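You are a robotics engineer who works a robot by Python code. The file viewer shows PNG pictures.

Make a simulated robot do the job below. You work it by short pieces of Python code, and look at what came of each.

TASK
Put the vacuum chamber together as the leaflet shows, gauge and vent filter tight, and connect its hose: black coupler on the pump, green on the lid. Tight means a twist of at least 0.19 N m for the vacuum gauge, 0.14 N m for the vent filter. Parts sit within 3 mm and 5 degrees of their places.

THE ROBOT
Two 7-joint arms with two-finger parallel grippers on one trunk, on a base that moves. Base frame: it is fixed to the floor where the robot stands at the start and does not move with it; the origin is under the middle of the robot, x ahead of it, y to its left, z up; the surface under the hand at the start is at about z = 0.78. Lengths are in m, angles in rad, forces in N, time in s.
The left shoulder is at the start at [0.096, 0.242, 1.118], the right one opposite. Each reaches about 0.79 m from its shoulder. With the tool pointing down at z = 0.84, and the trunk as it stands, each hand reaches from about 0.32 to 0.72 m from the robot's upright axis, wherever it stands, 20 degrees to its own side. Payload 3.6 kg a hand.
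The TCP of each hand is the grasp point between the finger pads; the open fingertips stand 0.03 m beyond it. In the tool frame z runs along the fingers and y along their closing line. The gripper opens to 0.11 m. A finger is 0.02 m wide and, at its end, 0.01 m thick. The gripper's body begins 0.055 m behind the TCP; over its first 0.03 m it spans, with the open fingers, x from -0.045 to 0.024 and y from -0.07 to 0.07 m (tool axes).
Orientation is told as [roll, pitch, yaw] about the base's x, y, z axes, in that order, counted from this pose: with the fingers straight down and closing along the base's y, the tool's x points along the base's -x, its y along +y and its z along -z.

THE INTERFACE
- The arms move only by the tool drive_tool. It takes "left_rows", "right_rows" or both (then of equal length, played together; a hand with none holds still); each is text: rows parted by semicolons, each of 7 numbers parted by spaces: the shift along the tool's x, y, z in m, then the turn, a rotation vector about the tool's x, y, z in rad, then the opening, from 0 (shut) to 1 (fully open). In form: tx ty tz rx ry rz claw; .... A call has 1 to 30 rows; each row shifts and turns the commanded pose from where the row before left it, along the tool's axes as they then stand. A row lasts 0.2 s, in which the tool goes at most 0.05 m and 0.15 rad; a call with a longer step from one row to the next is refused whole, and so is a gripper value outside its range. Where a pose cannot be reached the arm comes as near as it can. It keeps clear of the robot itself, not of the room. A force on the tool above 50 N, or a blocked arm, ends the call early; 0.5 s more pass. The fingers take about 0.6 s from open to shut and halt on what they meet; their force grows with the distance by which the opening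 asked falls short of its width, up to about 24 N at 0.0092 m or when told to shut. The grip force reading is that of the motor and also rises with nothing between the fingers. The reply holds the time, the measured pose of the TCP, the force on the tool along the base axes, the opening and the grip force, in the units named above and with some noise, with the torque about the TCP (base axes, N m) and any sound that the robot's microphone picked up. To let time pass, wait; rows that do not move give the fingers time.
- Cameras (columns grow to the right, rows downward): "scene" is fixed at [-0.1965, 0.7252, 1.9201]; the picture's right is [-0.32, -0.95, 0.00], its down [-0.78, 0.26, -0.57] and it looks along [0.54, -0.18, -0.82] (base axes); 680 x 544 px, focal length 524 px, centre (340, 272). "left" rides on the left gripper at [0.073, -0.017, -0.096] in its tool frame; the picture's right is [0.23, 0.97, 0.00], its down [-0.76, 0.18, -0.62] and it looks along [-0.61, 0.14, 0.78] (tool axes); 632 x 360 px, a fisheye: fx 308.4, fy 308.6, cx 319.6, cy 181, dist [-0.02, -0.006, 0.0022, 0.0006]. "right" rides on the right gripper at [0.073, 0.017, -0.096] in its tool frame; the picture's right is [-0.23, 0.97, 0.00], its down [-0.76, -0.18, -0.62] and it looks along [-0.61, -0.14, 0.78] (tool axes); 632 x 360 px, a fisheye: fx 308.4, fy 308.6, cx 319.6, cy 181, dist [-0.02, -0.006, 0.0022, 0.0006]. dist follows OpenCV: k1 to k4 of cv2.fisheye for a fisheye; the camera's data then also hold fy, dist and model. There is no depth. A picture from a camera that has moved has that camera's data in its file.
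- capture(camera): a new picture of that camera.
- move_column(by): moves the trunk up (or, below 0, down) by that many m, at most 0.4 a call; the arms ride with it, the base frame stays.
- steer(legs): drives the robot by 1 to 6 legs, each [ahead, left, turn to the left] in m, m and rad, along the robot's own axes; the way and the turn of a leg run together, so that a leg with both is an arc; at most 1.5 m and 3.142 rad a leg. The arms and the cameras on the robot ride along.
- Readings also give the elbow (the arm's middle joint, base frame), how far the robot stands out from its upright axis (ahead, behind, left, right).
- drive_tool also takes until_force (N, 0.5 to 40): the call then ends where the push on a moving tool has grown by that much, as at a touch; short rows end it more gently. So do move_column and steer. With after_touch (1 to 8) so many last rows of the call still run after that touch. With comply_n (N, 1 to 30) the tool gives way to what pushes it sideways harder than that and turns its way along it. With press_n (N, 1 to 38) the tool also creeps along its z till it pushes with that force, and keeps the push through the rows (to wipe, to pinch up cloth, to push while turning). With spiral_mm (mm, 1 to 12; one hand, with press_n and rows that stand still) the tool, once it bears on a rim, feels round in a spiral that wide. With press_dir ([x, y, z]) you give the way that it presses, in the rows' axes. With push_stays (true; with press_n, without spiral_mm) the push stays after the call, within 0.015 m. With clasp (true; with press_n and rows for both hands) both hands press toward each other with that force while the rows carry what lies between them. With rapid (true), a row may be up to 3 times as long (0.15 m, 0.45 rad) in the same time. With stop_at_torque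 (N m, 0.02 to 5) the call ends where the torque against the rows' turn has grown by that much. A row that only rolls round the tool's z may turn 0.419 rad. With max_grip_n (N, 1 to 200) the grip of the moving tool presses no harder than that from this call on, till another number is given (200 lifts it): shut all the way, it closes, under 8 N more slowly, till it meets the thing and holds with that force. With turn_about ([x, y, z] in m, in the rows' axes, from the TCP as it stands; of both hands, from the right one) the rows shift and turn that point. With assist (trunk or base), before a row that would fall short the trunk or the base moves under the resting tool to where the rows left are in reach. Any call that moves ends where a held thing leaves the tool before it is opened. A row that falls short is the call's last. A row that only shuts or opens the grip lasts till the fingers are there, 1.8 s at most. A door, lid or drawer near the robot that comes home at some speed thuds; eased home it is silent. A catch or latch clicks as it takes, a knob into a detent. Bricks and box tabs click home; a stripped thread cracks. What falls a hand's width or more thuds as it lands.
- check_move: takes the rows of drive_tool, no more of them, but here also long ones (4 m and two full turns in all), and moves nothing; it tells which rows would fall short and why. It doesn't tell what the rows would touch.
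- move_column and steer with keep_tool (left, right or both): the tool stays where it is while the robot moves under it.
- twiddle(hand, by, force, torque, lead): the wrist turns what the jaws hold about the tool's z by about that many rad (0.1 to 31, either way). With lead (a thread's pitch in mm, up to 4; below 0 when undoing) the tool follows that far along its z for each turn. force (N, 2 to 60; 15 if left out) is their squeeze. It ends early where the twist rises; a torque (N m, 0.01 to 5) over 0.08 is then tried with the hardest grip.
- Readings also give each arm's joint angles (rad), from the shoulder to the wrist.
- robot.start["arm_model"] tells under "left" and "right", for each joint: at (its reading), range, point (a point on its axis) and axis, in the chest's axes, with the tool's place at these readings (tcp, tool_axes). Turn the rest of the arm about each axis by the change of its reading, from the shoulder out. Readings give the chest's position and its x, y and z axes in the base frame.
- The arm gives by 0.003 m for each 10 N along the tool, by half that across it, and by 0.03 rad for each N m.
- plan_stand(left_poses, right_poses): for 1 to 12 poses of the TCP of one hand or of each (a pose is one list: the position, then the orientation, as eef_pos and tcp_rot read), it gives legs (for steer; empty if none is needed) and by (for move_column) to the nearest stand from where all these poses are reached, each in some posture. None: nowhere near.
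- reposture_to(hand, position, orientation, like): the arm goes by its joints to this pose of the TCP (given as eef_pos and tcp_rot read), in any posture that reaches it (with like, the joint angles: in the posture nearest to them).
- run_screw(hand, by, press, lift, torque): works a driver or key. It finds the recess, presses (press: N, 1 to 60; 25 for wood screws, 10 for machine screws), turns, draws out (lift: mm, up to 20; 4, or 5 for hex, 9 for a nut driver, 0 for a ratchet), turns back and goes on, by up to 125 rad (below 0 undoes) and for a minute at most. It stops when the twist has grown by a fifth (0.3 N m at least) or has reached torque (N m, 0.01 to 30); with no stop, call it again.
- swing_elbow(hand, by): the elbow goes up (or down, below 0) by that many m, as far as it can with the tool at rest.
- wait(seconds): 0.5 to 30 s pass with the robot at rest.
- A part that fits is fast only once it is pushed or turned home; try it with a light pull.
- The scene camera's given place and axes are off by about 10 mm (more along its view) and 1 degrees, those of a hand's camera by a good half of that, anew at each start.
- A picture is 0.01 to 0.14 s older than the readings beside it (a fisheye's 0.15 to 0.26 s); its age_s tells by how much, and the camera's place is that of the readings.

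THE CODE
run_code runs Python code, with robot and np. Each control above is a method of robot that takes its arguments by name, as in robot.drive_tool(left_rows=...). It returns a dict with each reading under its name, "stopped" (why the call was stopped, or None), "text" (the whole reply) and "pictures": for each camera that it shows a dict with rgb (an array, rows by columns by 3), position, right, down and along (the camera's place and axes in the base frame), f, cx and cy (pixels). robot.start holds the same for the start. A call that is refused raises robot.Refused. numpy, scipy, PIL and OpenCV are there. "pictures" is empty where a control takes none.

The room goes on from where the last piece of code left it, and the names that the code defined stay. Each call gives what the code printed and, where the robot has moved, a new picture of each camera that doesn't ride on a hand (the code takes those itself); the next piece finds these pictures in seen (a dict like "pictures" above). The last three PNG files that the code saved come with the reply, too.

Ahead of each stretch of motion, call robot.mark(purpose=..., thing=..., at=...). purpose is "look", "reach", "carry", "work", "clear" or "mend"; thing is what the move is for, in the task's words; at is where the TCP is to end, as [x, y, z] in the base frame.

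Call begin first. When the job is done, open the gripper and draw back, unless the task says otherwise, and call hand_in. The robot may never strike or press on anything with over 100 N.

Request:
begin()

```text
The code runs in /workdir/runs/start0.
t: 0.0
left_eef_pos: [0.2943, 0.49, 1.1253]
left_tcp_rot: [-0.001, 0.0, 0.194]
left_contact_force: [-0.4, 0.5, 0.4]
left_ft_torque: [0.0, 0.0, 0.0]
left_finger_gap: 0.1101
left_gripper_force: 0.0
left_joint angles: [0.717, 2.443, -0.478, 2.0, 2.861, -1.738, 0.675]
left_elbow: [0.0071, 0.4524, 1.3325]
right_eef_pos: [0.3327, 0.1796, 1.194]
right_tcp_rot: [0.003, 0.002, 0.19]
right_contact_force: [-0.4, -0.3, 0.5]
right_ft_torque: [0.03, 0.02, -0.01]
right_finger_gap: 0.1101
right_gripper_force: 0.0
right_joint angles: [2.567, -0.379, -1.487, 1.03, -1.576, 2.155, -2.576]
right_elbow: [0.2907, -0.099, 1.3159]
trunk travel left (down, up): [-0.236, 0.528]
robot x, y, heading: [-0.0007, 0.0015, 0.005]
stands out: [0.391, 0.306, 0.56, 0.311]
chest position: [0.0772, 0.0007, 1.1215]
chest axes: [[0.9773, -0.0001, -0.2117], [0.0, 1.0, -0.0003], [0.2117, 0.0003, 0.9773]]
at 0 s; pictures: scene
```

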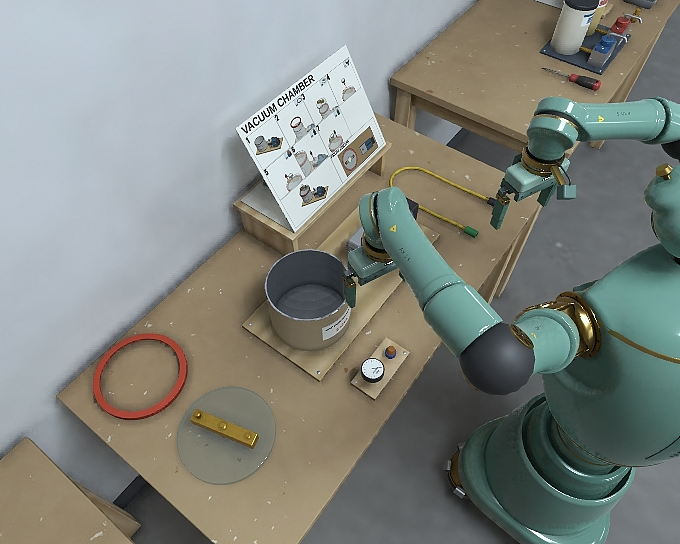

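```python
from PIL import Image
import cv2
print(robot.start.keys())
print(robot.start['arm_model'])
def save(p,name,scale=1):
    im=Image.fromarray(p['rgb'])
    if scale!=1: im=im.resize((int(im.width*scale),int(im.height*scale)),Image.LANCZOS)
    im.save(name)
P={}
for c in ['scene','left','right']:
    r=robot.capture(camera=c)
    P[c]=r['pictures'][c]
    print({k:v for k,v in P[c].items() if k!='rgb'})
save(P['left'],'left.png',2);save(P['right'],'right.png',2)
im=Image.fromarray(P['scene']['rgb']).crop((220,30,420,250)).resize((1200,1320),Image.LANCZOS);im.save('leaf.png')
```

```text
dict_keys(['stopped', 'text', 't', 'left_eef_pos', 'left_tcp_rot', 'left_contact_force', 'left_ft_torque', 'left_finger_gap', 'left_gripper_force', 'left_joint angles', 'left_elbow', 'right_eef_pos', 'right_tcp_rot', 'right_contact_force', 'right_ft_torque', 'right_finger_gap', 'right_gripper_force', 'right_joint angles', 'right_elbow', 'trunk travel left (down, up)', 'robot x, y, heading', 'stands out', 'chest position', 'chest axes', 'pictures', 'arm_model'])
{'left': {'at': [0.71663, 2.44276, -0.4777, 1.99945, 2.8599, -1.73748, 0.67457], 'range': [[-1.15192, 2.96706], [-0.40143, 2.56563], [-2.56563, 2.56563], [0.03491, 2.51327], [-2.86234, 2.86234], [-2.86234, 2.86234], [-3.00197, 3.00197]], 'point': [[0.0195, 0.1733, 0.0002], [0.0195, 0.2414, 0.0003], [-0.0276, 0.3016, 0.0543], [-0.1123, 0.4523, 0.1909], [-0.0235, 0.4785, 0.2187], [0.1713, 0.4888, 0.236], [0.183, 0.4889, 0.1822]], 'axis': [[0.0001, -1.0, -0.0003], [0.7538, -0.0001, 0.6571], [0.5031, -0.6431, -0.5773], [0.0288, 0.6801, -0.7325], [-0.9947, -0.0528, -0.0882], [-0.4978, -0.7681, 0.4027], [-0.213, -0.0009, 0.9771]], 'slides': [False, False, False, False, False, False, False], 'tcp': [0.2117, 0.489, 0.0503], 'tool_axes':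 [[-0.9588, -0.1925, -0.2091], [-0.1882, 0.9813, -0.0402], [0.213, 0.0009, -0.9771]]}, 'right': {'at': [2.56773, -0.37909, -1.48754, 1.03044, -1.5769, 2.15548, -2.57541], 'range': [[-1.15192, 2.96706], [-0.40143, 2.56563], [-2.56563, 2.56563], [0.03491, 2.51327], [-2.86234, 2.86234], [-2.86234, 2.86234], [-3.00197, 3.00197]], 'point': [[0.0195, -0.174, 0.0001], [0.0195, -0.242, 0.0001], [0.0667, -0.2074, 0.0732], [0.1689, -0.0996, 0.2359], [0.1881, -0.0136, 0.2755], [0.1935, 0.1792, 0.3097], [0.2051, 0.1792, 0.256]], 'axis': [[0.0001, -1.0, -0.0003], [0.84, 0.0002, -0.5426], [0.5041, 0.3699, 0.7805], [-0.8204, -0.0775, 0.5666], [0.0277, 0.9842, 0.1748], [-0.4764, 0.6305, -0.6129], [0.2098, 0.0014, -0.9778]], 'slides': [False, False, False, False, False, False, False], 'tcp': [0.2334, 0.1794, 0.124], 'tool_axes': [[-0.9601, -0.1891, -0.2063], [-0.1852, 0.982, -0.0383], [0.2098, 0.0014, -0.9778]]}}
{'position': array([-0.1965,  0.7252,  1.9201]), 'right': array([-0.3205, -0.9472,  0.    ]), 'down': array([-0.7797,  0.2639, -0.5678]), 'along': array([ 0.5379, -0.182 , -0.8231]), 'f': 523.7, 'cx': 340.0, 'cy': 272.0, 'age_s': 0.076}
{'position': array([0.2269, 0.4597, 1.2217]), 'right': array([-4.104e-01,  9.119e-01, -2.000e-04]), 'down': array([0.7132, 0.3211, 0.623 ]), 'along': array([ 0.5682,  0.2556, -0.7822]), 'f': 308.4, 'cx': 319.6, 'cy': 181.0, 'fy': 308.6, 'dist': array([-0.02  , -0.006 ,  0.0022,  0.0006]), 'model': 'fisheye', 'age_s': 0.22}
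{'position': array([0.2559, 0.1837, 1.2901]), 'right': array([ 0.0396,  0.9992, -0.    ]), 'down': array([ 0.7825, -0.031 ,  0.6218]), 'along': array([ 0.6214, -0.0247, -0.7832]), 'f': 308.4, 'cx': 319.6, 'cy': 181.0, 'fy': 308.6, 'dist': array([-0.02  , -0.006 ,  0.0022,  0.0006]), 'model': 'fisheye', 'age_s': 0.168}
at 0 s; pictures: left.png, right.png, leaf.png
```

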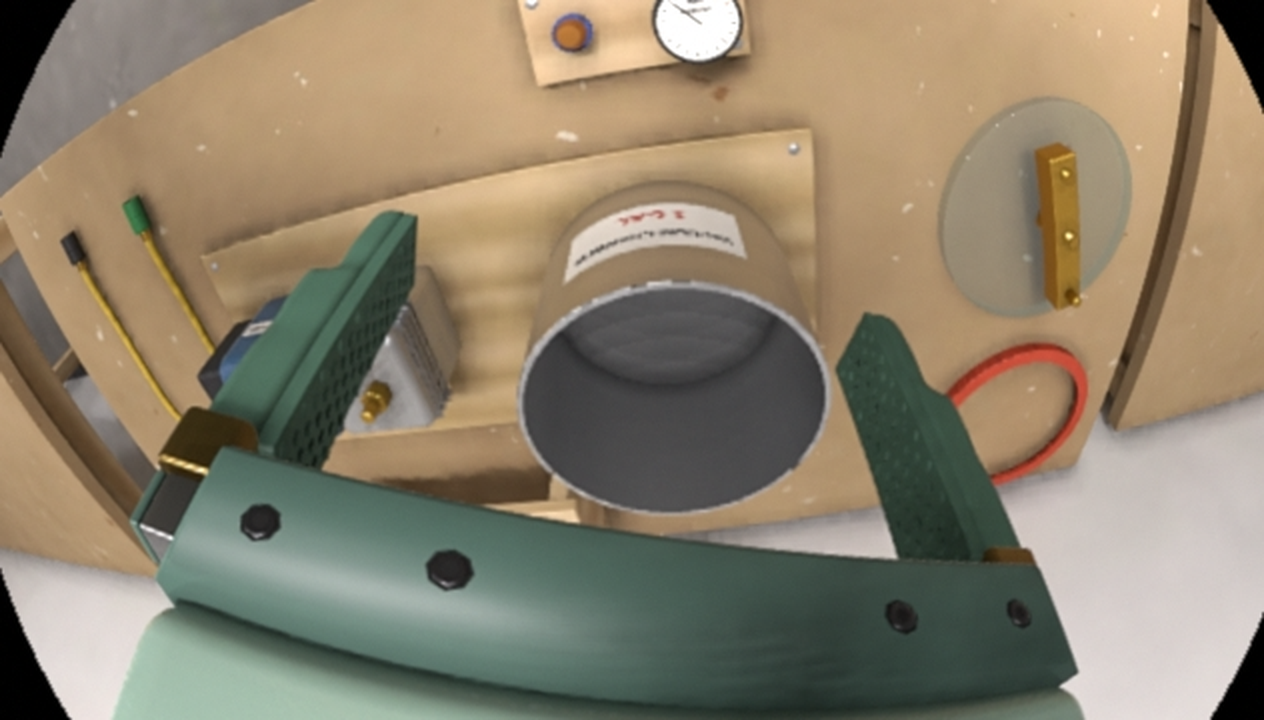

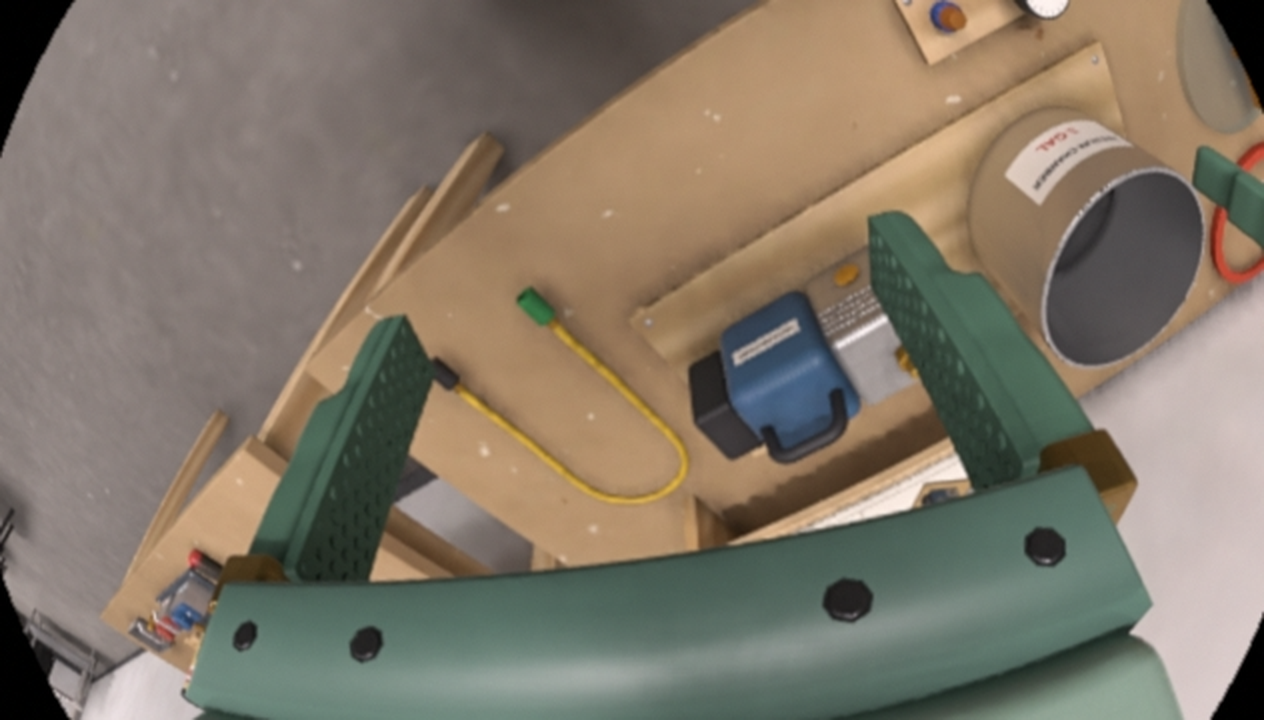

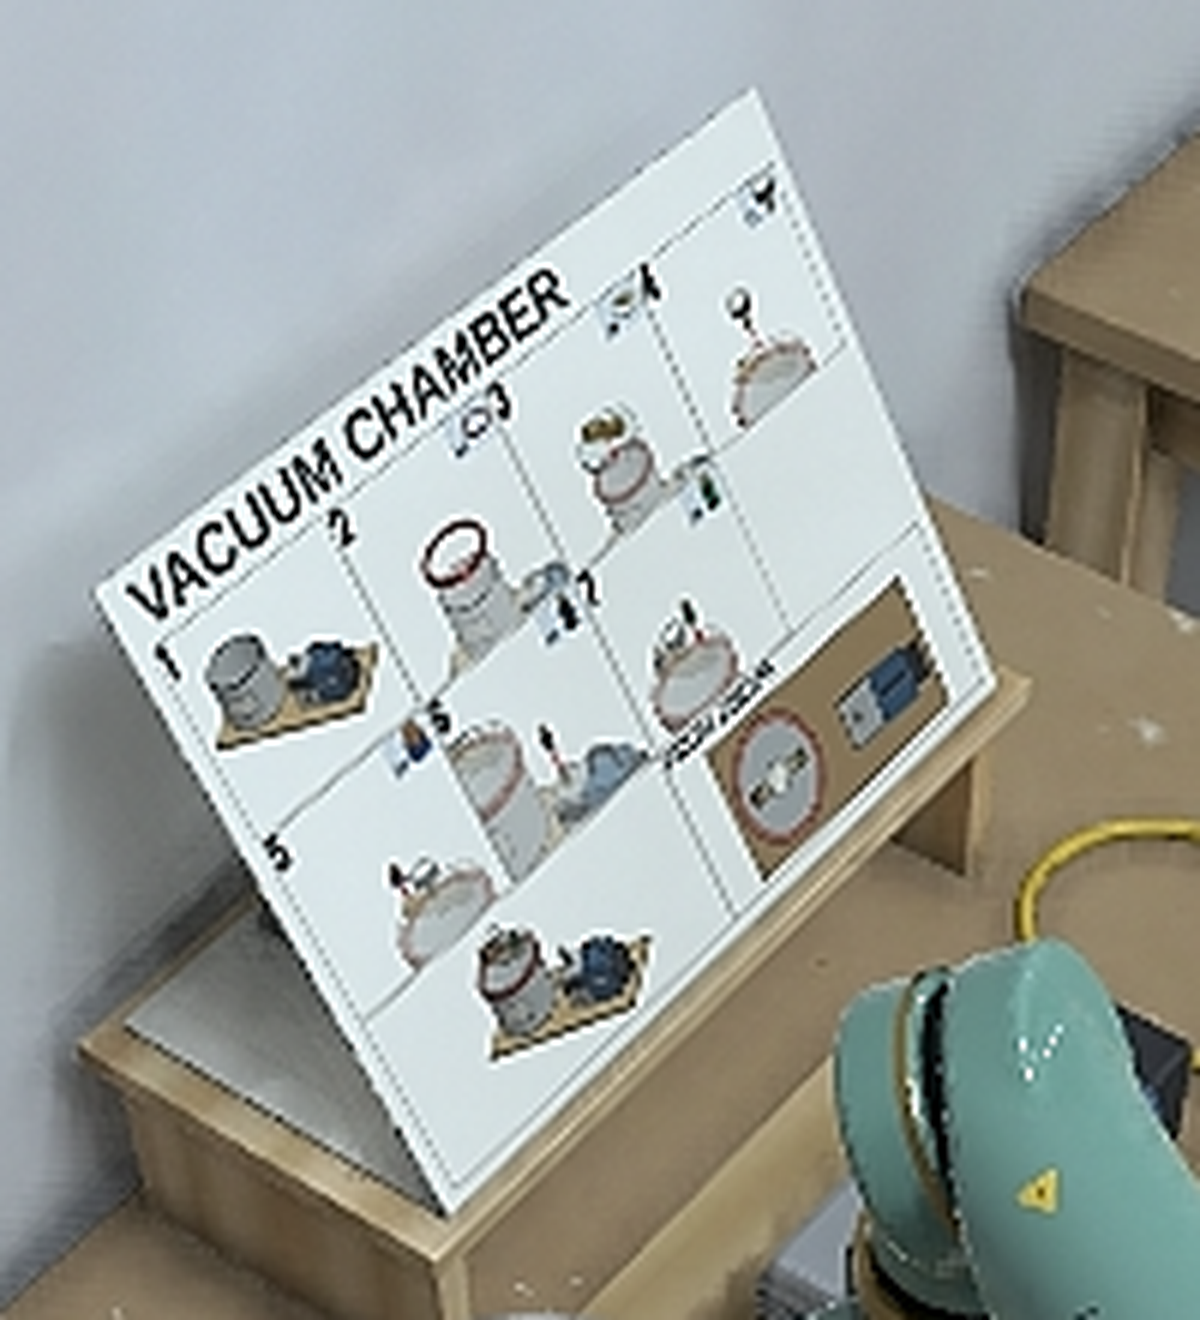

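```python
from scipy.spatial.transform import Rotation as Rot
from scipy.optimize import least_squares
def camR(p):
    R=np.array([p['right'],p['down'],p['along']],float)
    u,s,vt=np.linalg.svd(R); return u@vt
def proj(p,X):
    X=np.atleast_2d(np.array(X,float)); c=(X-p['position'])@camR(p).T
    if p.get('model')=='fisheye':
        r=np.hypot(c[:,0],c[:,1]); th=np.arctan2(r,c[:,2]); k=p['dist']
        td=th*(1+k[0]*th**2+k[1]*th**4+k[2]*th**6+k[3]*th**8)
        s=td/np.maximum(r,1e-12)
        return np.stack([p['f']*c[:,0]*s+p['cx'],p['fy']*c[:,1]*s+p['cy']],1)
    return np.stack([p['f']*c[:,0]/c[:,2]+p['cx'],p['f']*c[:,1]/c[:,2]+p['cy']],1)
def ray(p,uv):
    uv=np.atleast_2d(np.array(uv,float))
    x=(uv[:,0]-p['cx'])/p['f']; y=(uv[:,1]-p['cy'])/p.get('fy',p['f'])
    if p.get('model')=='fisheye':
        td=np.hypot(x,y); th=td.copy(); k=p['dist']
        for _ in range(20): th=td/(1+k[0]*th**2+k[1]*th**4+k[2]*th**6+k[3]*th**8)
        s=np.sin(th)/np.maximum(td,1e-12); d=np.stack([x*s,y*s,np.cos(th)],1)
    else:
        d=np.stack([x,y,np.ones_like(x)],1); d/=np.linalg.norm(d,axis=1)[:,None]
    return d@camR(p)
def onz(p,uv,z):
    d=ray(p,uv); t=(z-p['position'][2])/d[:,2]; return p['position']+d*t[:,None]
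def tri(obs):
    A=np.zeros((3,3));b=np.zeros(3)
    for p,uv in obs:
        d=ray(p,uv)[0]; M=np.eye(3)-np.outer(d,d); A+=M; b+=M@p['position']
    X=np.linalg.solve(A,b)
    return X,[np.round(proj(p,X)[0]-uv,1) for p,uv in obs]
def warp(p,o,ex,ey,w,h,res,img=None):
    u,v=np.meshgrid(np.arange(w),np.arange(h))
    X=np.array(o)+res*(u.reshape(-1,1)*np.array(ex)+v.reshape(-1,1)*np.array(ey))
    uv=proj(p,X).astype(np.float32)
    return cv2.remap(p['rgb'] if img is None else img,uv[:,0].reshape(h,w),uv[:,1].reshape(h,w),cv2.INTER_CUBIC)
def top(p,z,x0,x1,y0,y1,res=0.001,grid=0.1,img=None):
    # up = +x, left = +y
    w=int((y1-y0)/res);h=int((x1-x0)/res)
    im=warp(p,[x1,y1,z],[0,-1,0],[-1,0,0],w,h,res,img).copy()
    if grid:
        for x in np.arange(np.ceil(x0/grid)*grid,x1,grid):
            v=int(round((x1-x)/res)); cv2.line(im,(0,v),(w,v),(0,255,255),1); cv2.putText(im,'%.2f'%x,(2,v-2),0,0.45,(255,0,255),1)
        for y in np.arange(np.ceil(y0/grid)*grid,y1,grid):
            u=int(round((y1-y)/res)); cv2.line(im,(u,0),(u,h),(0,255,255),1); cv2.putText(im,'%.2f'%y,(u+2,12),0,0.45,(255,0,255),1)
    return im
def avg(cam,n=6):
    ps=[robot.capture(camera=cam)['pictures'][cam] for _ in range(n)]
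    p=dict(ps[-1]); p['rgb']=np.mean([q['rgb'].astype(float) for q in ps],0).round().astype(np.uint8)
    for k in ['position','right','down','along']: p[k]=np.mean([q[k] for q in ps],0)
    return p
def crop(p,u0,v0,u1,v1,s,name=None,pts=None,tick=10):
    im=cv2.resize(p['rgb'][v0:v1,u0:u1],None,fx=s,fy=s,interpolation=cv2.INTER_CUBIC)
    if tick:
        for u in range((u0//tick+1)*tick,u1,tick):
            x=int((u-u0+0.5)*s); cv2.line(im,(x,0),(x,8),(255,0,255),1)
            if (u//tick)%2==0: cv2.putText(im,str(u),(x-12,22),0,0.4,(255,0,255),1)
        for v in range((v0//tick+1)*tick,v1,tick):
            y=int((v-v0+0.5)*s); cv2.line(im,(0,y),(8,y),(255,0,255),1)
            if (v//tick)%2==0: cv2.putText(im,str(v),(10,y+4),0,0.4,(255,0,255),1)
    if pts is not None:
        for u,v in pts: cv2.circle(im,(int((u-u0+0.5)*s),int((v-v0+0.5)*s)),1,(0,255,0),-1)
    if name: Image.fromarray(im).save(name)
    return im
S0=avg('scene',8);L0=avg('left',6);R0=avg('right',6)
for n,p in [('s',S0),('l',L0),('r',R0)]:
    Image.fromarray(top(p,0.78,0.0,0.9,-0.3,1.15)).save('top_%s.png'%n)
print(robot.capture(camera='scene')['text'])
```

```text
taken
at 0 s; pictures: top_s.png, top_l.png, top_r.png
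```

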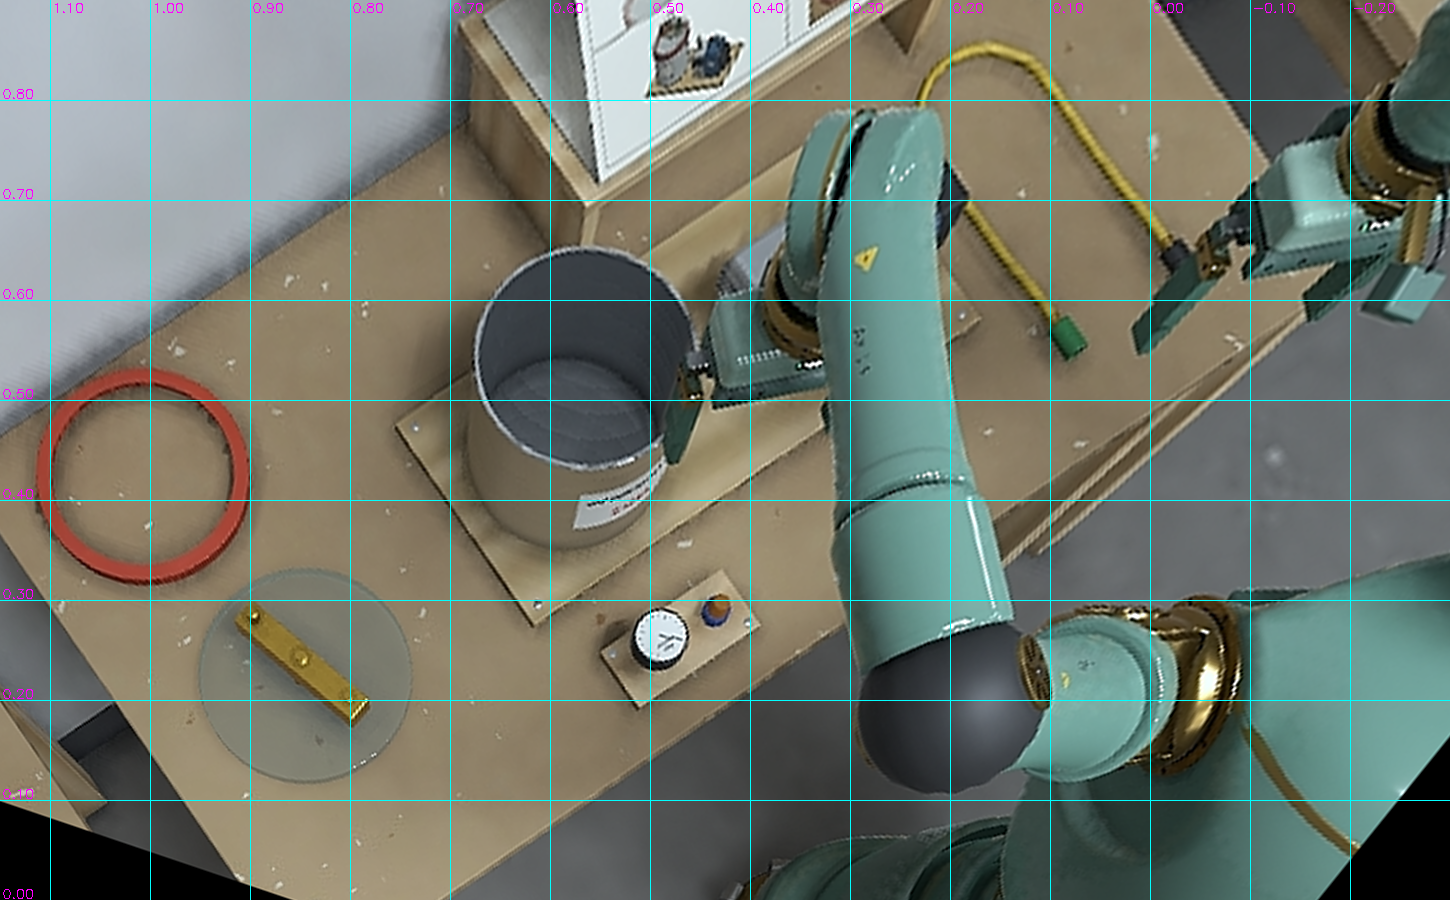

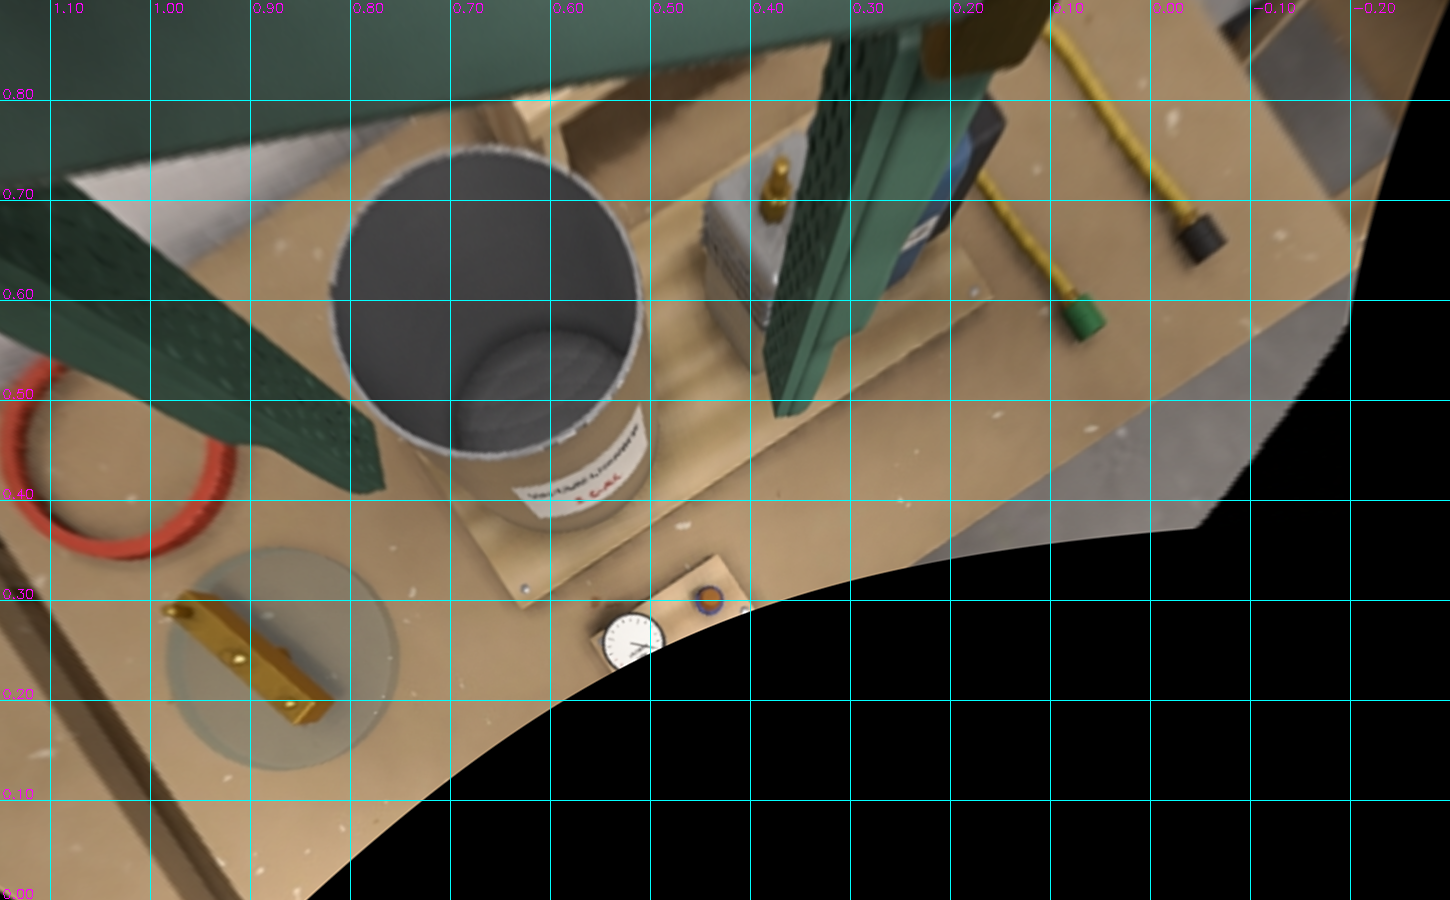

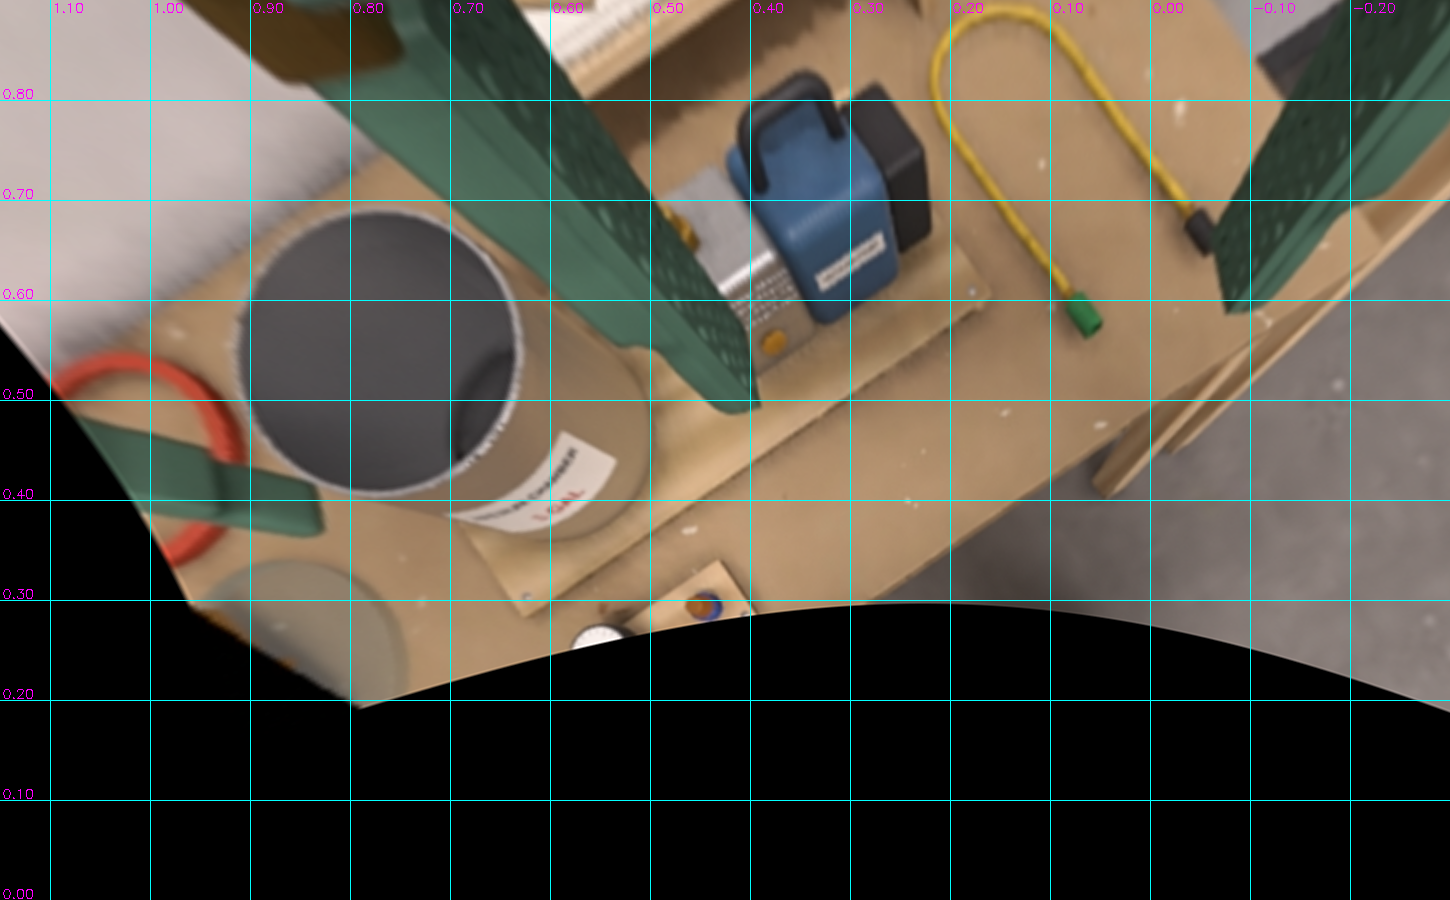

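```python
S0=avg('scene',16)
src=np.float32([[235.3,128.3],[345.2,44.2],[385.5,143.5],[294.5,232]])
W,H=1500,1300
M=cv2.getPerspectiveTransform(src,np.float32([[0,0],[W,0],[W,H],[0,H]]))
im=cv2.warpPerspective(S0['rgb'],M,(W,H),flags=cv2.INTER_LANCZOS4)
Image.fromarray(im).save('leaf.png')
crop(S0,80,320,290,500,6,'a.png')
crop(L0,440,30,600,260,6,'b.png')
```

```text
at 0 s; pictures: leaf.png, a.png, b.png
```

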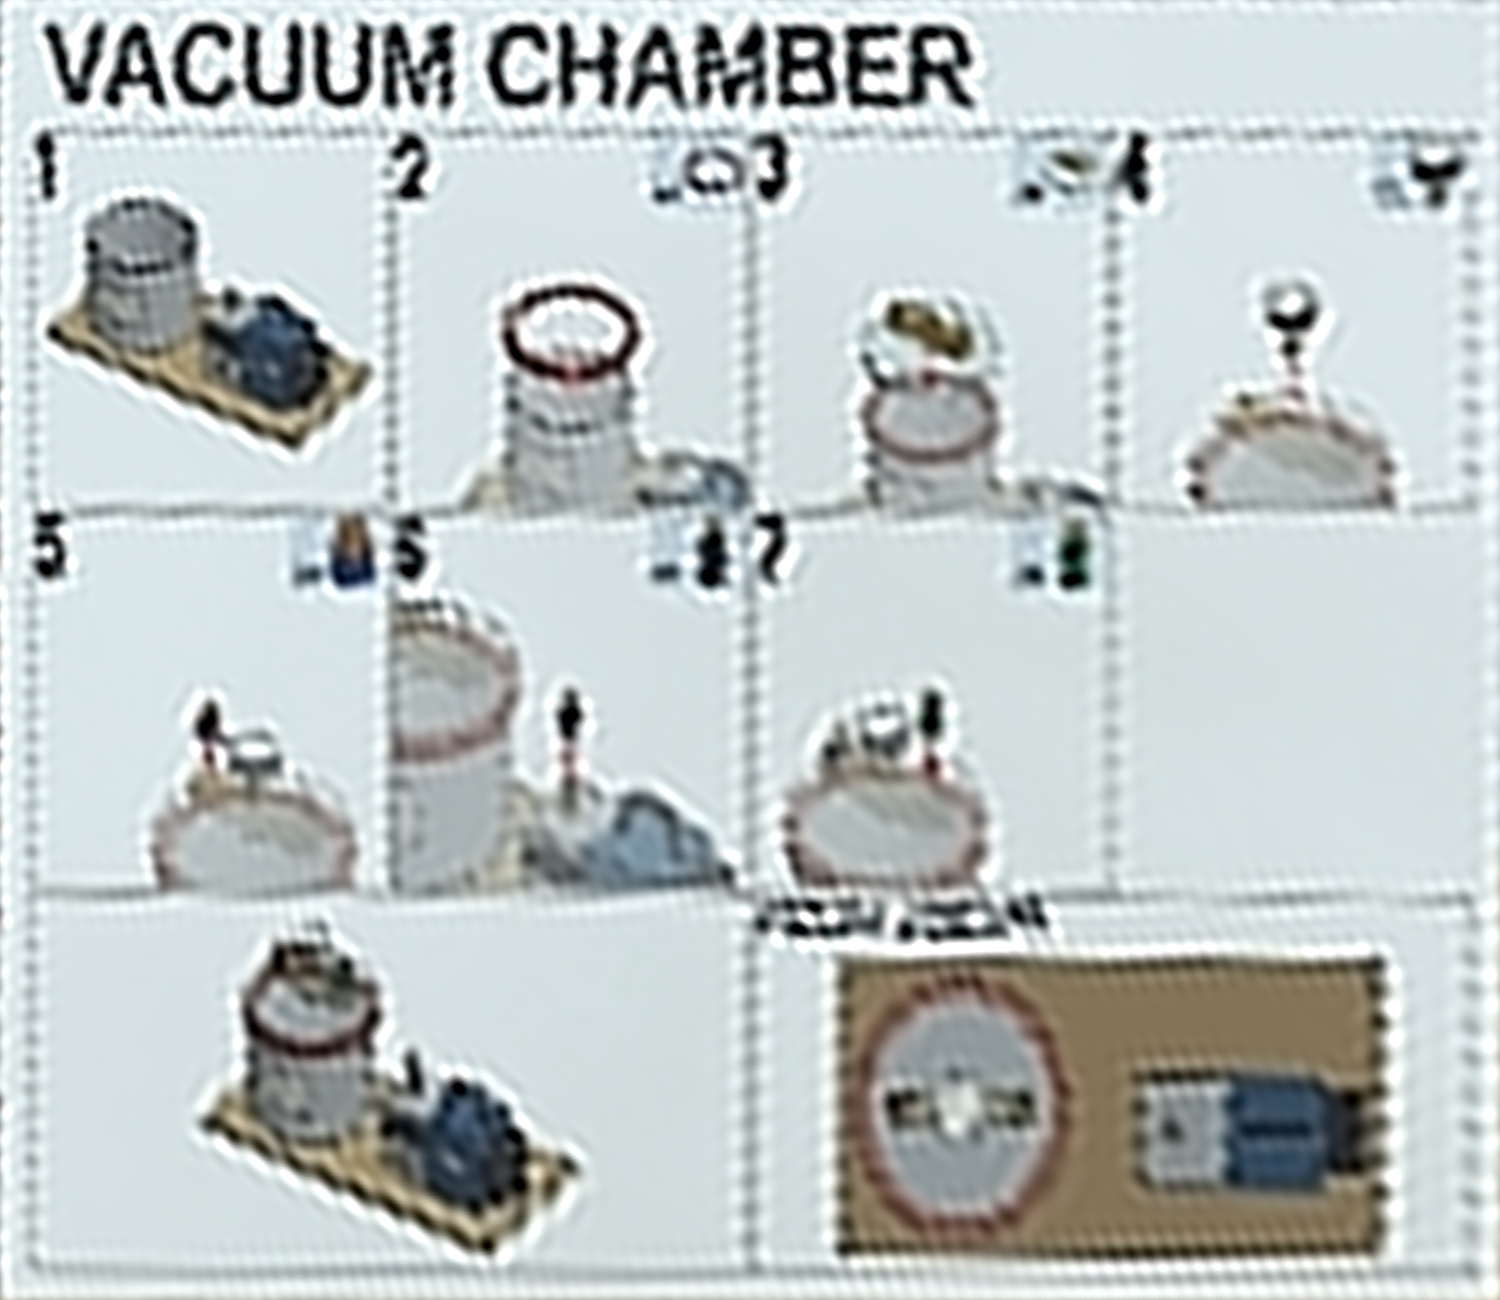

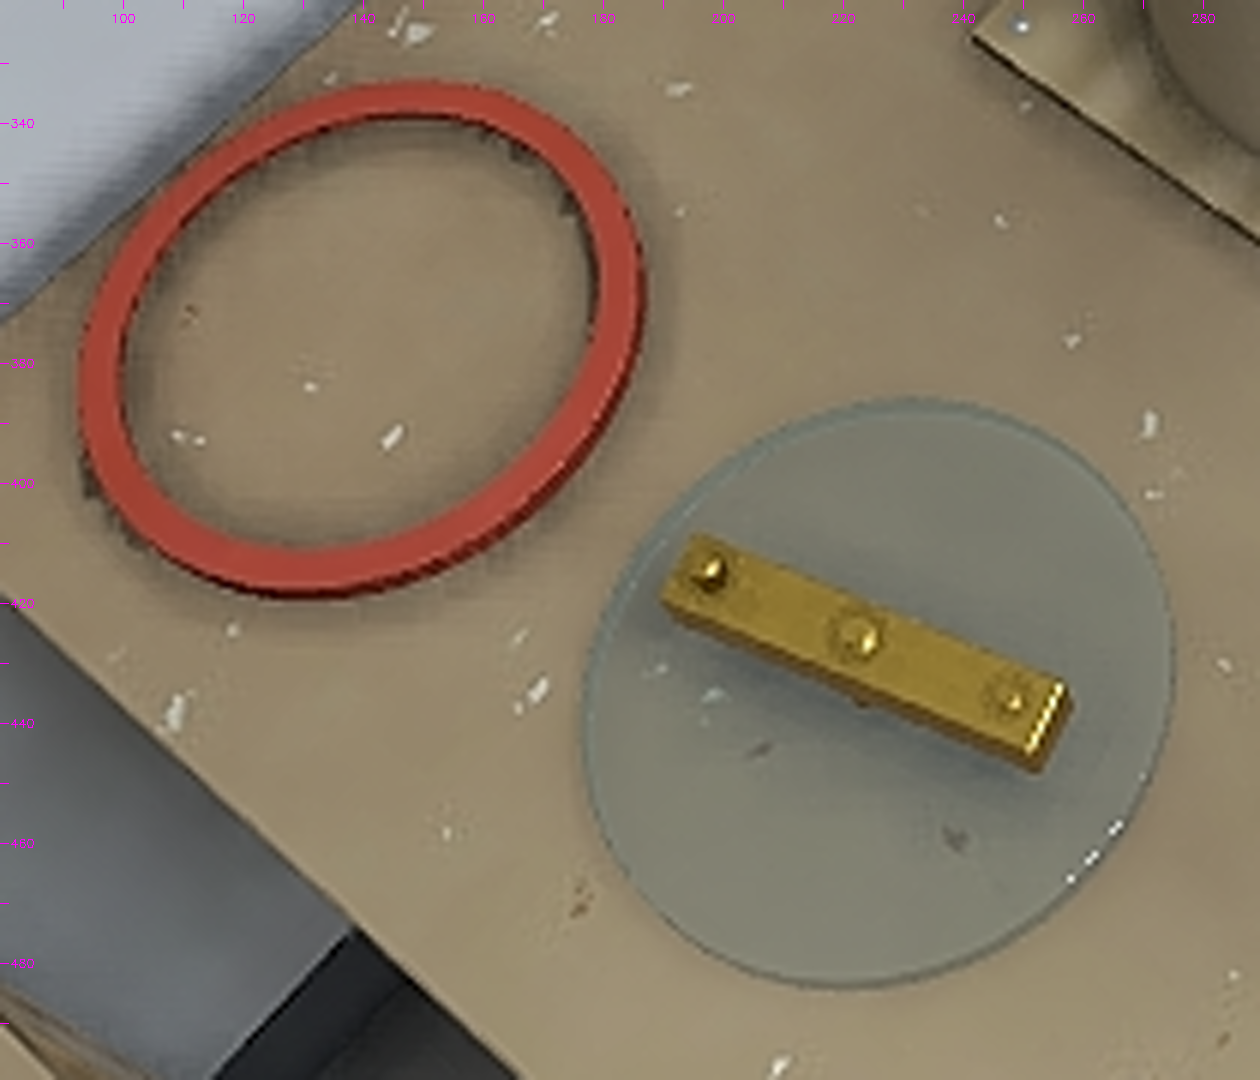

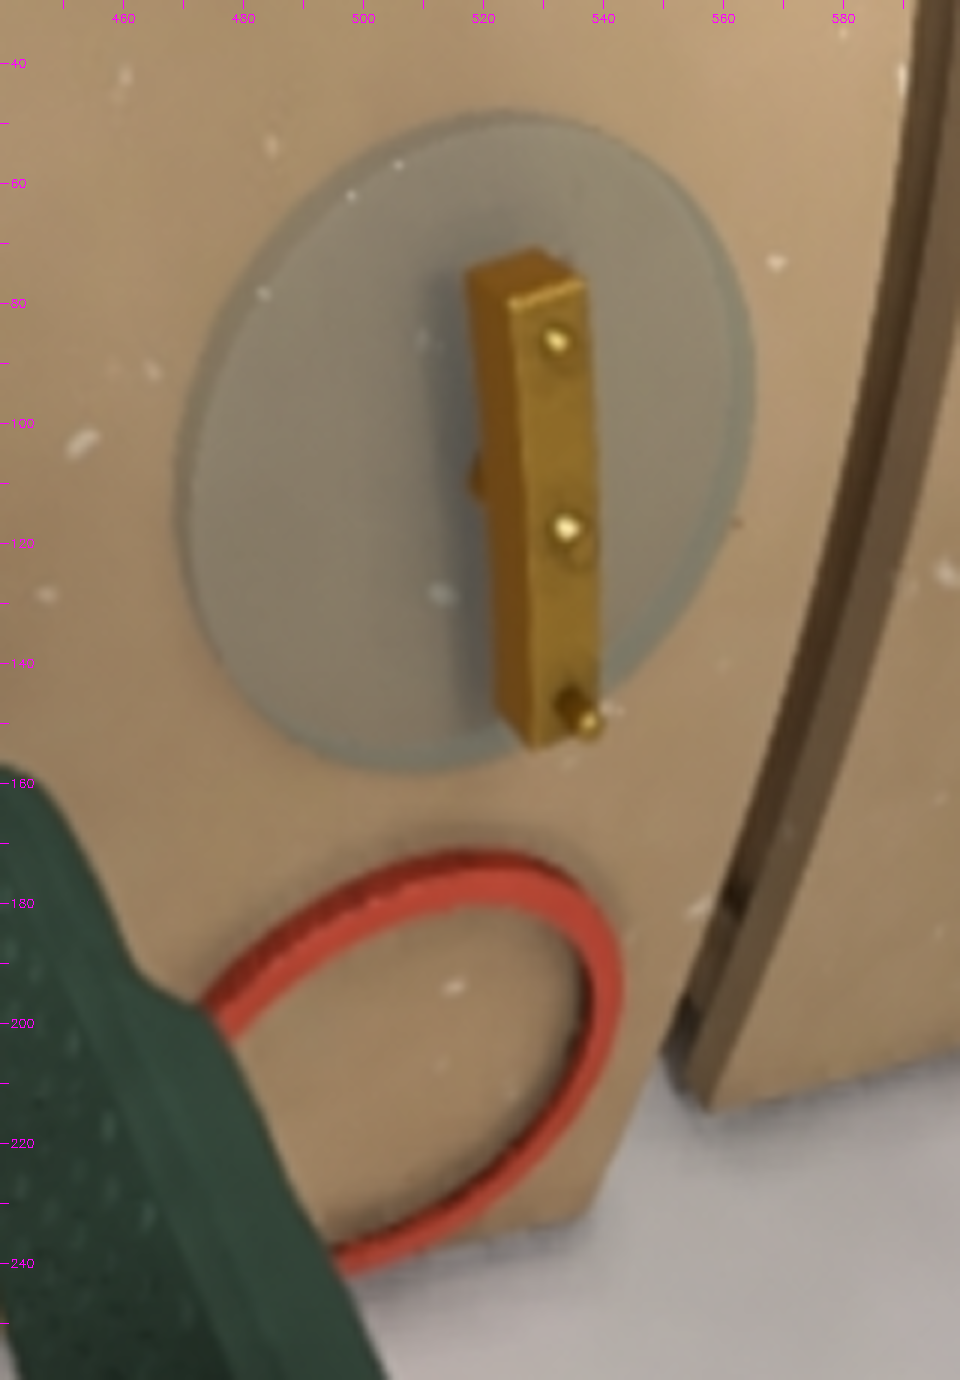

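```python
from scipy import ndimage as ndi
TH=0.606
def spots(p,thr=14,k=15):
    im=p['rgb']; b=im[...,2].astype(float)
    med=np.stack([cv2.medianBlur(np.ascontiguousarray(im[...,i]),k) for i in range(3)],-1).astype(float)
    d=cv2.GaussianBlur(b-med[...,2],(0,0),0.6)
    tab=(med[...,0]>med[...,2]*1.22)&(med[...,0]<med[...,2]*1.9)&(med[...,0]>med[...,1]*1.05)&(med[...,0]<med[...,1]*1.4)&(med[...,0]>95)
    raw=cv2.GaussianBlur(im.astype(float),(0,0),0.8)
    bad=(raw[...,0]<med[...,0]*0.8)|~tab
    ok=~ndi.binary_dilation(bad,iterations=3)
    lab,n=ndi.label(d>thr*0.6)
    out=[]
    for i,sl in enumerate(ndi.find_objects(lab)):
        m=lab[sl]==i+1
        if m.sum()<3 or m.sum()>260 or d[sl][m].max()<thr or not ok[sl][m].all(): continue
        w=np.clip(d[sl]-thr*0.4,0,None)*m; vv,uu=np.mgrid[sl]
        u,v=(uu*w).sum()/w.sum(),(vv*w).sum()/w.sum()
        if u<5 or v<5 or u>im.shape[1]-6 or v>im.shape[0]-6: continue
        out.append([u,v,d[sl][m].max(),m.sum()])
    return np.array(out)
import matplotlib
matplotlib.use('Agg')
import matplotlib.pyplot as plt
fig,ax=plt.subplots(figsize=(15,10))
for p,c in [(S0,'r'),(L0,'g'),(R0,'b')]:
    s=spots(p); X=onz(p,s[:,:2],0.785)
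    ax.scatter(X[:,1],X[:,0],c=c,s=s[:,2])
    for i,x in enumerate(X): 
        if -0.3<x[1]<1.2 and 0<x[0]<1: ax.text(x[1],x[0],str(i),color=c,fontsize=8)
ax.set_xlim(1.2,-0.3);ax.set_ylim(0,1);ax.set_aspect('equal');plt.tight_layout();plt.savefig('a.png')
```

```text
Traceback (most recent call last):
  File "code4", line 22, in <module>
    import matplotlib
ModuleNotFoundError: No module named 'matplotlib'
at 0 s; pictures: none, as the robot has not moved
```

```python
def plotspots(lst,z=0.785,name='a.png',x0=0,x1=1,y0=-0.3,y1=1.2,res=0.001):
    im=np.full((int((x1-x0)/res),int((y1-y0)/res),3),255,np.uint8)
    for p,c in lst:
        s=spots(p); X=onz(p,s[:,:2],z)
        for i,x in enumerate(X):
            q=(int((y1-x[1])/res),int((x1-x[0])/res))
            if abs(q[0])<5000 and abs(q[1])<5000:
                cv2.circle(im,q,2+int(s[i,2]/25),c,-1); cv2.putText(im,str(i),(q[0]+4,q[1]-3),0,0.4,c,1)
    Image.fromarray(im).save(name)
plotspots([(S0,(255,0,0)),(L0,(0,160,0)),(R0,(0,0,255))])
```

```text
at 0 s; pictures: a.png
```

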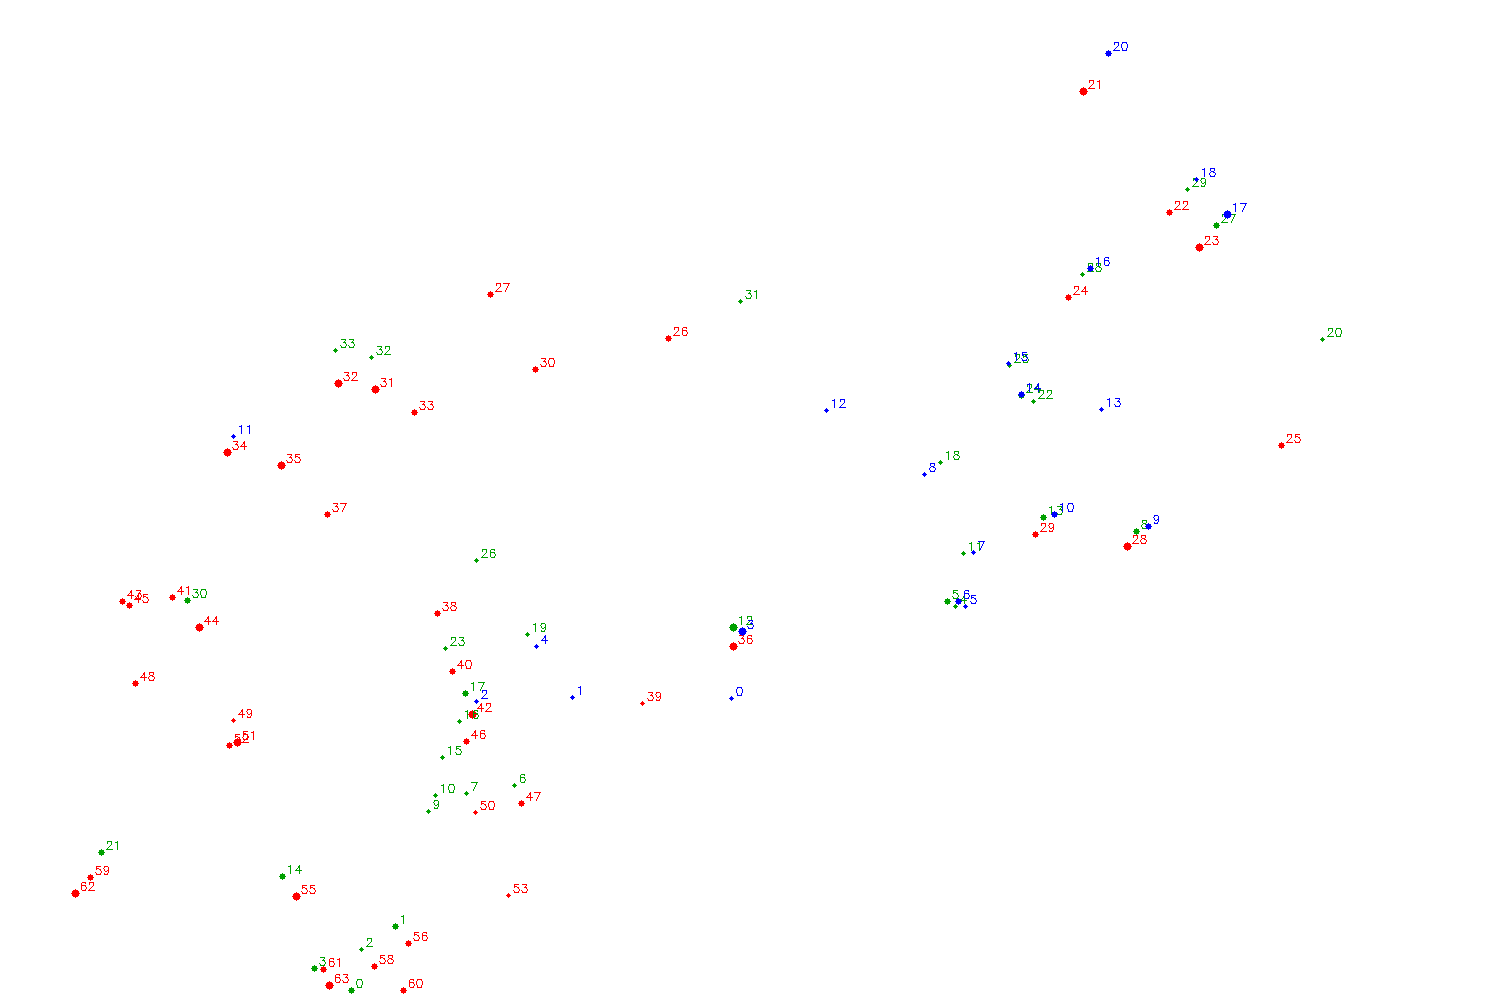

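```python
S0['cam']='scene';L0['cam']='left';R0['cam']='right'
CAL={'scene':np.zeros(6),'left':np.zeros(6),'right':np.zeros(6)}
def cor(p,cal=None):
    d=(cal or CAL)[p['cam']]; R=camR(p); q=dict(p)
    q['position']=p['position']+d[:3]@R
    R2=Rot.from_rotvec(d[3:]).as_matrix().T@R
    q['right'],q['down'],q['along']=R2
    return q
sS,sL,sR=spots(S0),spots(L0),spots(R0)
m=[(21,None,20),(22,29,18),(23,27,17),(24,28,16),(28,8,9),(29,13,10),(36,12,3),(None,5,6),(None,11,7),(42,17,2),(40,23,None),(46,16,None),(47,6,None),(50,7,None),(55,14,None),(56,1,None),(58,2,None),(63,3,None),(44,30,None),(31,32,None),(32,33,None),(34,None,11)]
PICS=[S0,L0,R0]
OBS=[] # (pic idx, landmark idx, uv)
for j,t in enumerate(m):
    for i,(s,k) in enumerate(zip([sS,sL,sR],t)):
        if k is not None: OBS.append((i,j,s[k,:2]))
LM=np.array([np.mean([onz(PICS[i],uv,0.785)[0,:2] for i,jj,uv in OBS if jj==j],0) for j in range(len(m))])
ZT=0.78; EXTRA=[]; ZPRI=(0.78,0.01)
def BA(verbose=True):
    global LM,ZT,CAL
    n=len(LM)
    idx=[np.array([k for k,o in enumerate(OBS) if o[0]==i],int) for i in range(len(PICS))]
    jj=np.array([o[1] for o in OBS]); UV=np.array([o[2] for o in OBS])
    def un(x): return {'scene':x[:6],'left':x[6:12],'right':x[12:18]},x[18],x[19:].reshape(-1,2)
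    def f(x,raw=False):
        cal,z,lm=un(x); X=np.c_[lm,np.full(n,z)]; r=np.zeros((len(OBS),2))
        for i,p in enumerate(PICS):
            if len(idx[i]): r[idx[i]]=proj(cor(p,cal),X[jj[idx[i]]])-UV[idx[i]]
        if raw: return r
        r=r.ravel()/0.4; r=r/np.sqrt(np.sqrt(1+r**2/4))
        pr=[cal['scene'][:3]/[0.007,0.007,0.012],cal['scene'][3:]/0.012]+[np.r_[cal[h][:3]/0.004,cal[h][3:]/0.007] for h in ['left','right']]
        return np.concatenate([r]+pr+[[(z-ZPRI[0])/ZPRI[1]]]+[e(cal) for e in EXTRA])
    x0=np.r_[CAL['scene'],CAL['left'],CAL['right'],ZT,LM.ravel()]
    s=least_squares(f,x0,x_scale=0.01)
    CAL,ZT,LM=un(s.x); r=f(s.x,True)
    sd=np.sqrt(np.diag(np.linalg.pinv(s.jac.T@s.jac)))
    if verbose:
        for k,h in enumerate(['scene','left','right']): print(h,np.round(CAL[h]*1000,1),'sd',np.round(sd[6*k:6*k+6]*1000,1))
        print('ZT',round(ZT,4),round(sd[18],4),'rms',[round(float(np.sqrt((r[i]**2).mean())),2) if len(i) else None for i in idx])
    return r
r=BA()
# finger tips in nominal tool frame
def Rtool(rpy): return Rot.from_euler('xyz',rpy).as_matrix()@np.diag([-1,1,-1.])
st=robot.start
def tp(h,s,pts): return np.array(s[h+'_eef_pos'])+np.array(pts)@Rtool(s[h+'_tcp_rot']).T
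ims=[]
for h,p in [('left',L0),('right',R0)]:
    row=[]
    for sg in (-1,1):
        pts=[[x,sg*y,z] for x in (-0.01,0.01) for y in (0.055,0.065) for z in (0.03,0.0)]
        uv=proj(p,tp(h,st,pts)); c=uv.mean(0).astype(int)
        row.append(crop(p,c[0]-45,c[1]-45,c[0]+45,c[1]+45,7,pts=uv))
    ims.append(np.hstack(row))
Image.fromarray(np.vstack(ims)).save('a.png')
```

```text
scene [ -7.8  -0.3 -11.4  14.9   5.7   4.5] sd [4.7 4.9 9.2 3.6 3.8 4.2]
left [ -4.1  -1.8  -2.9   0.7   1.6 -10.8] sd [2.9 2.8 2.8 2.5 3.1 3.7]
right [ 2.5 -1.4  3.4 -3.   2.7  8. ] sd [3.2 3.  2.8 3.4 3.7 3.8]
ZT 0.788 0.0053 rms [0.05, 0.05, 0.06]
at 0 s; pictures: a.png
```

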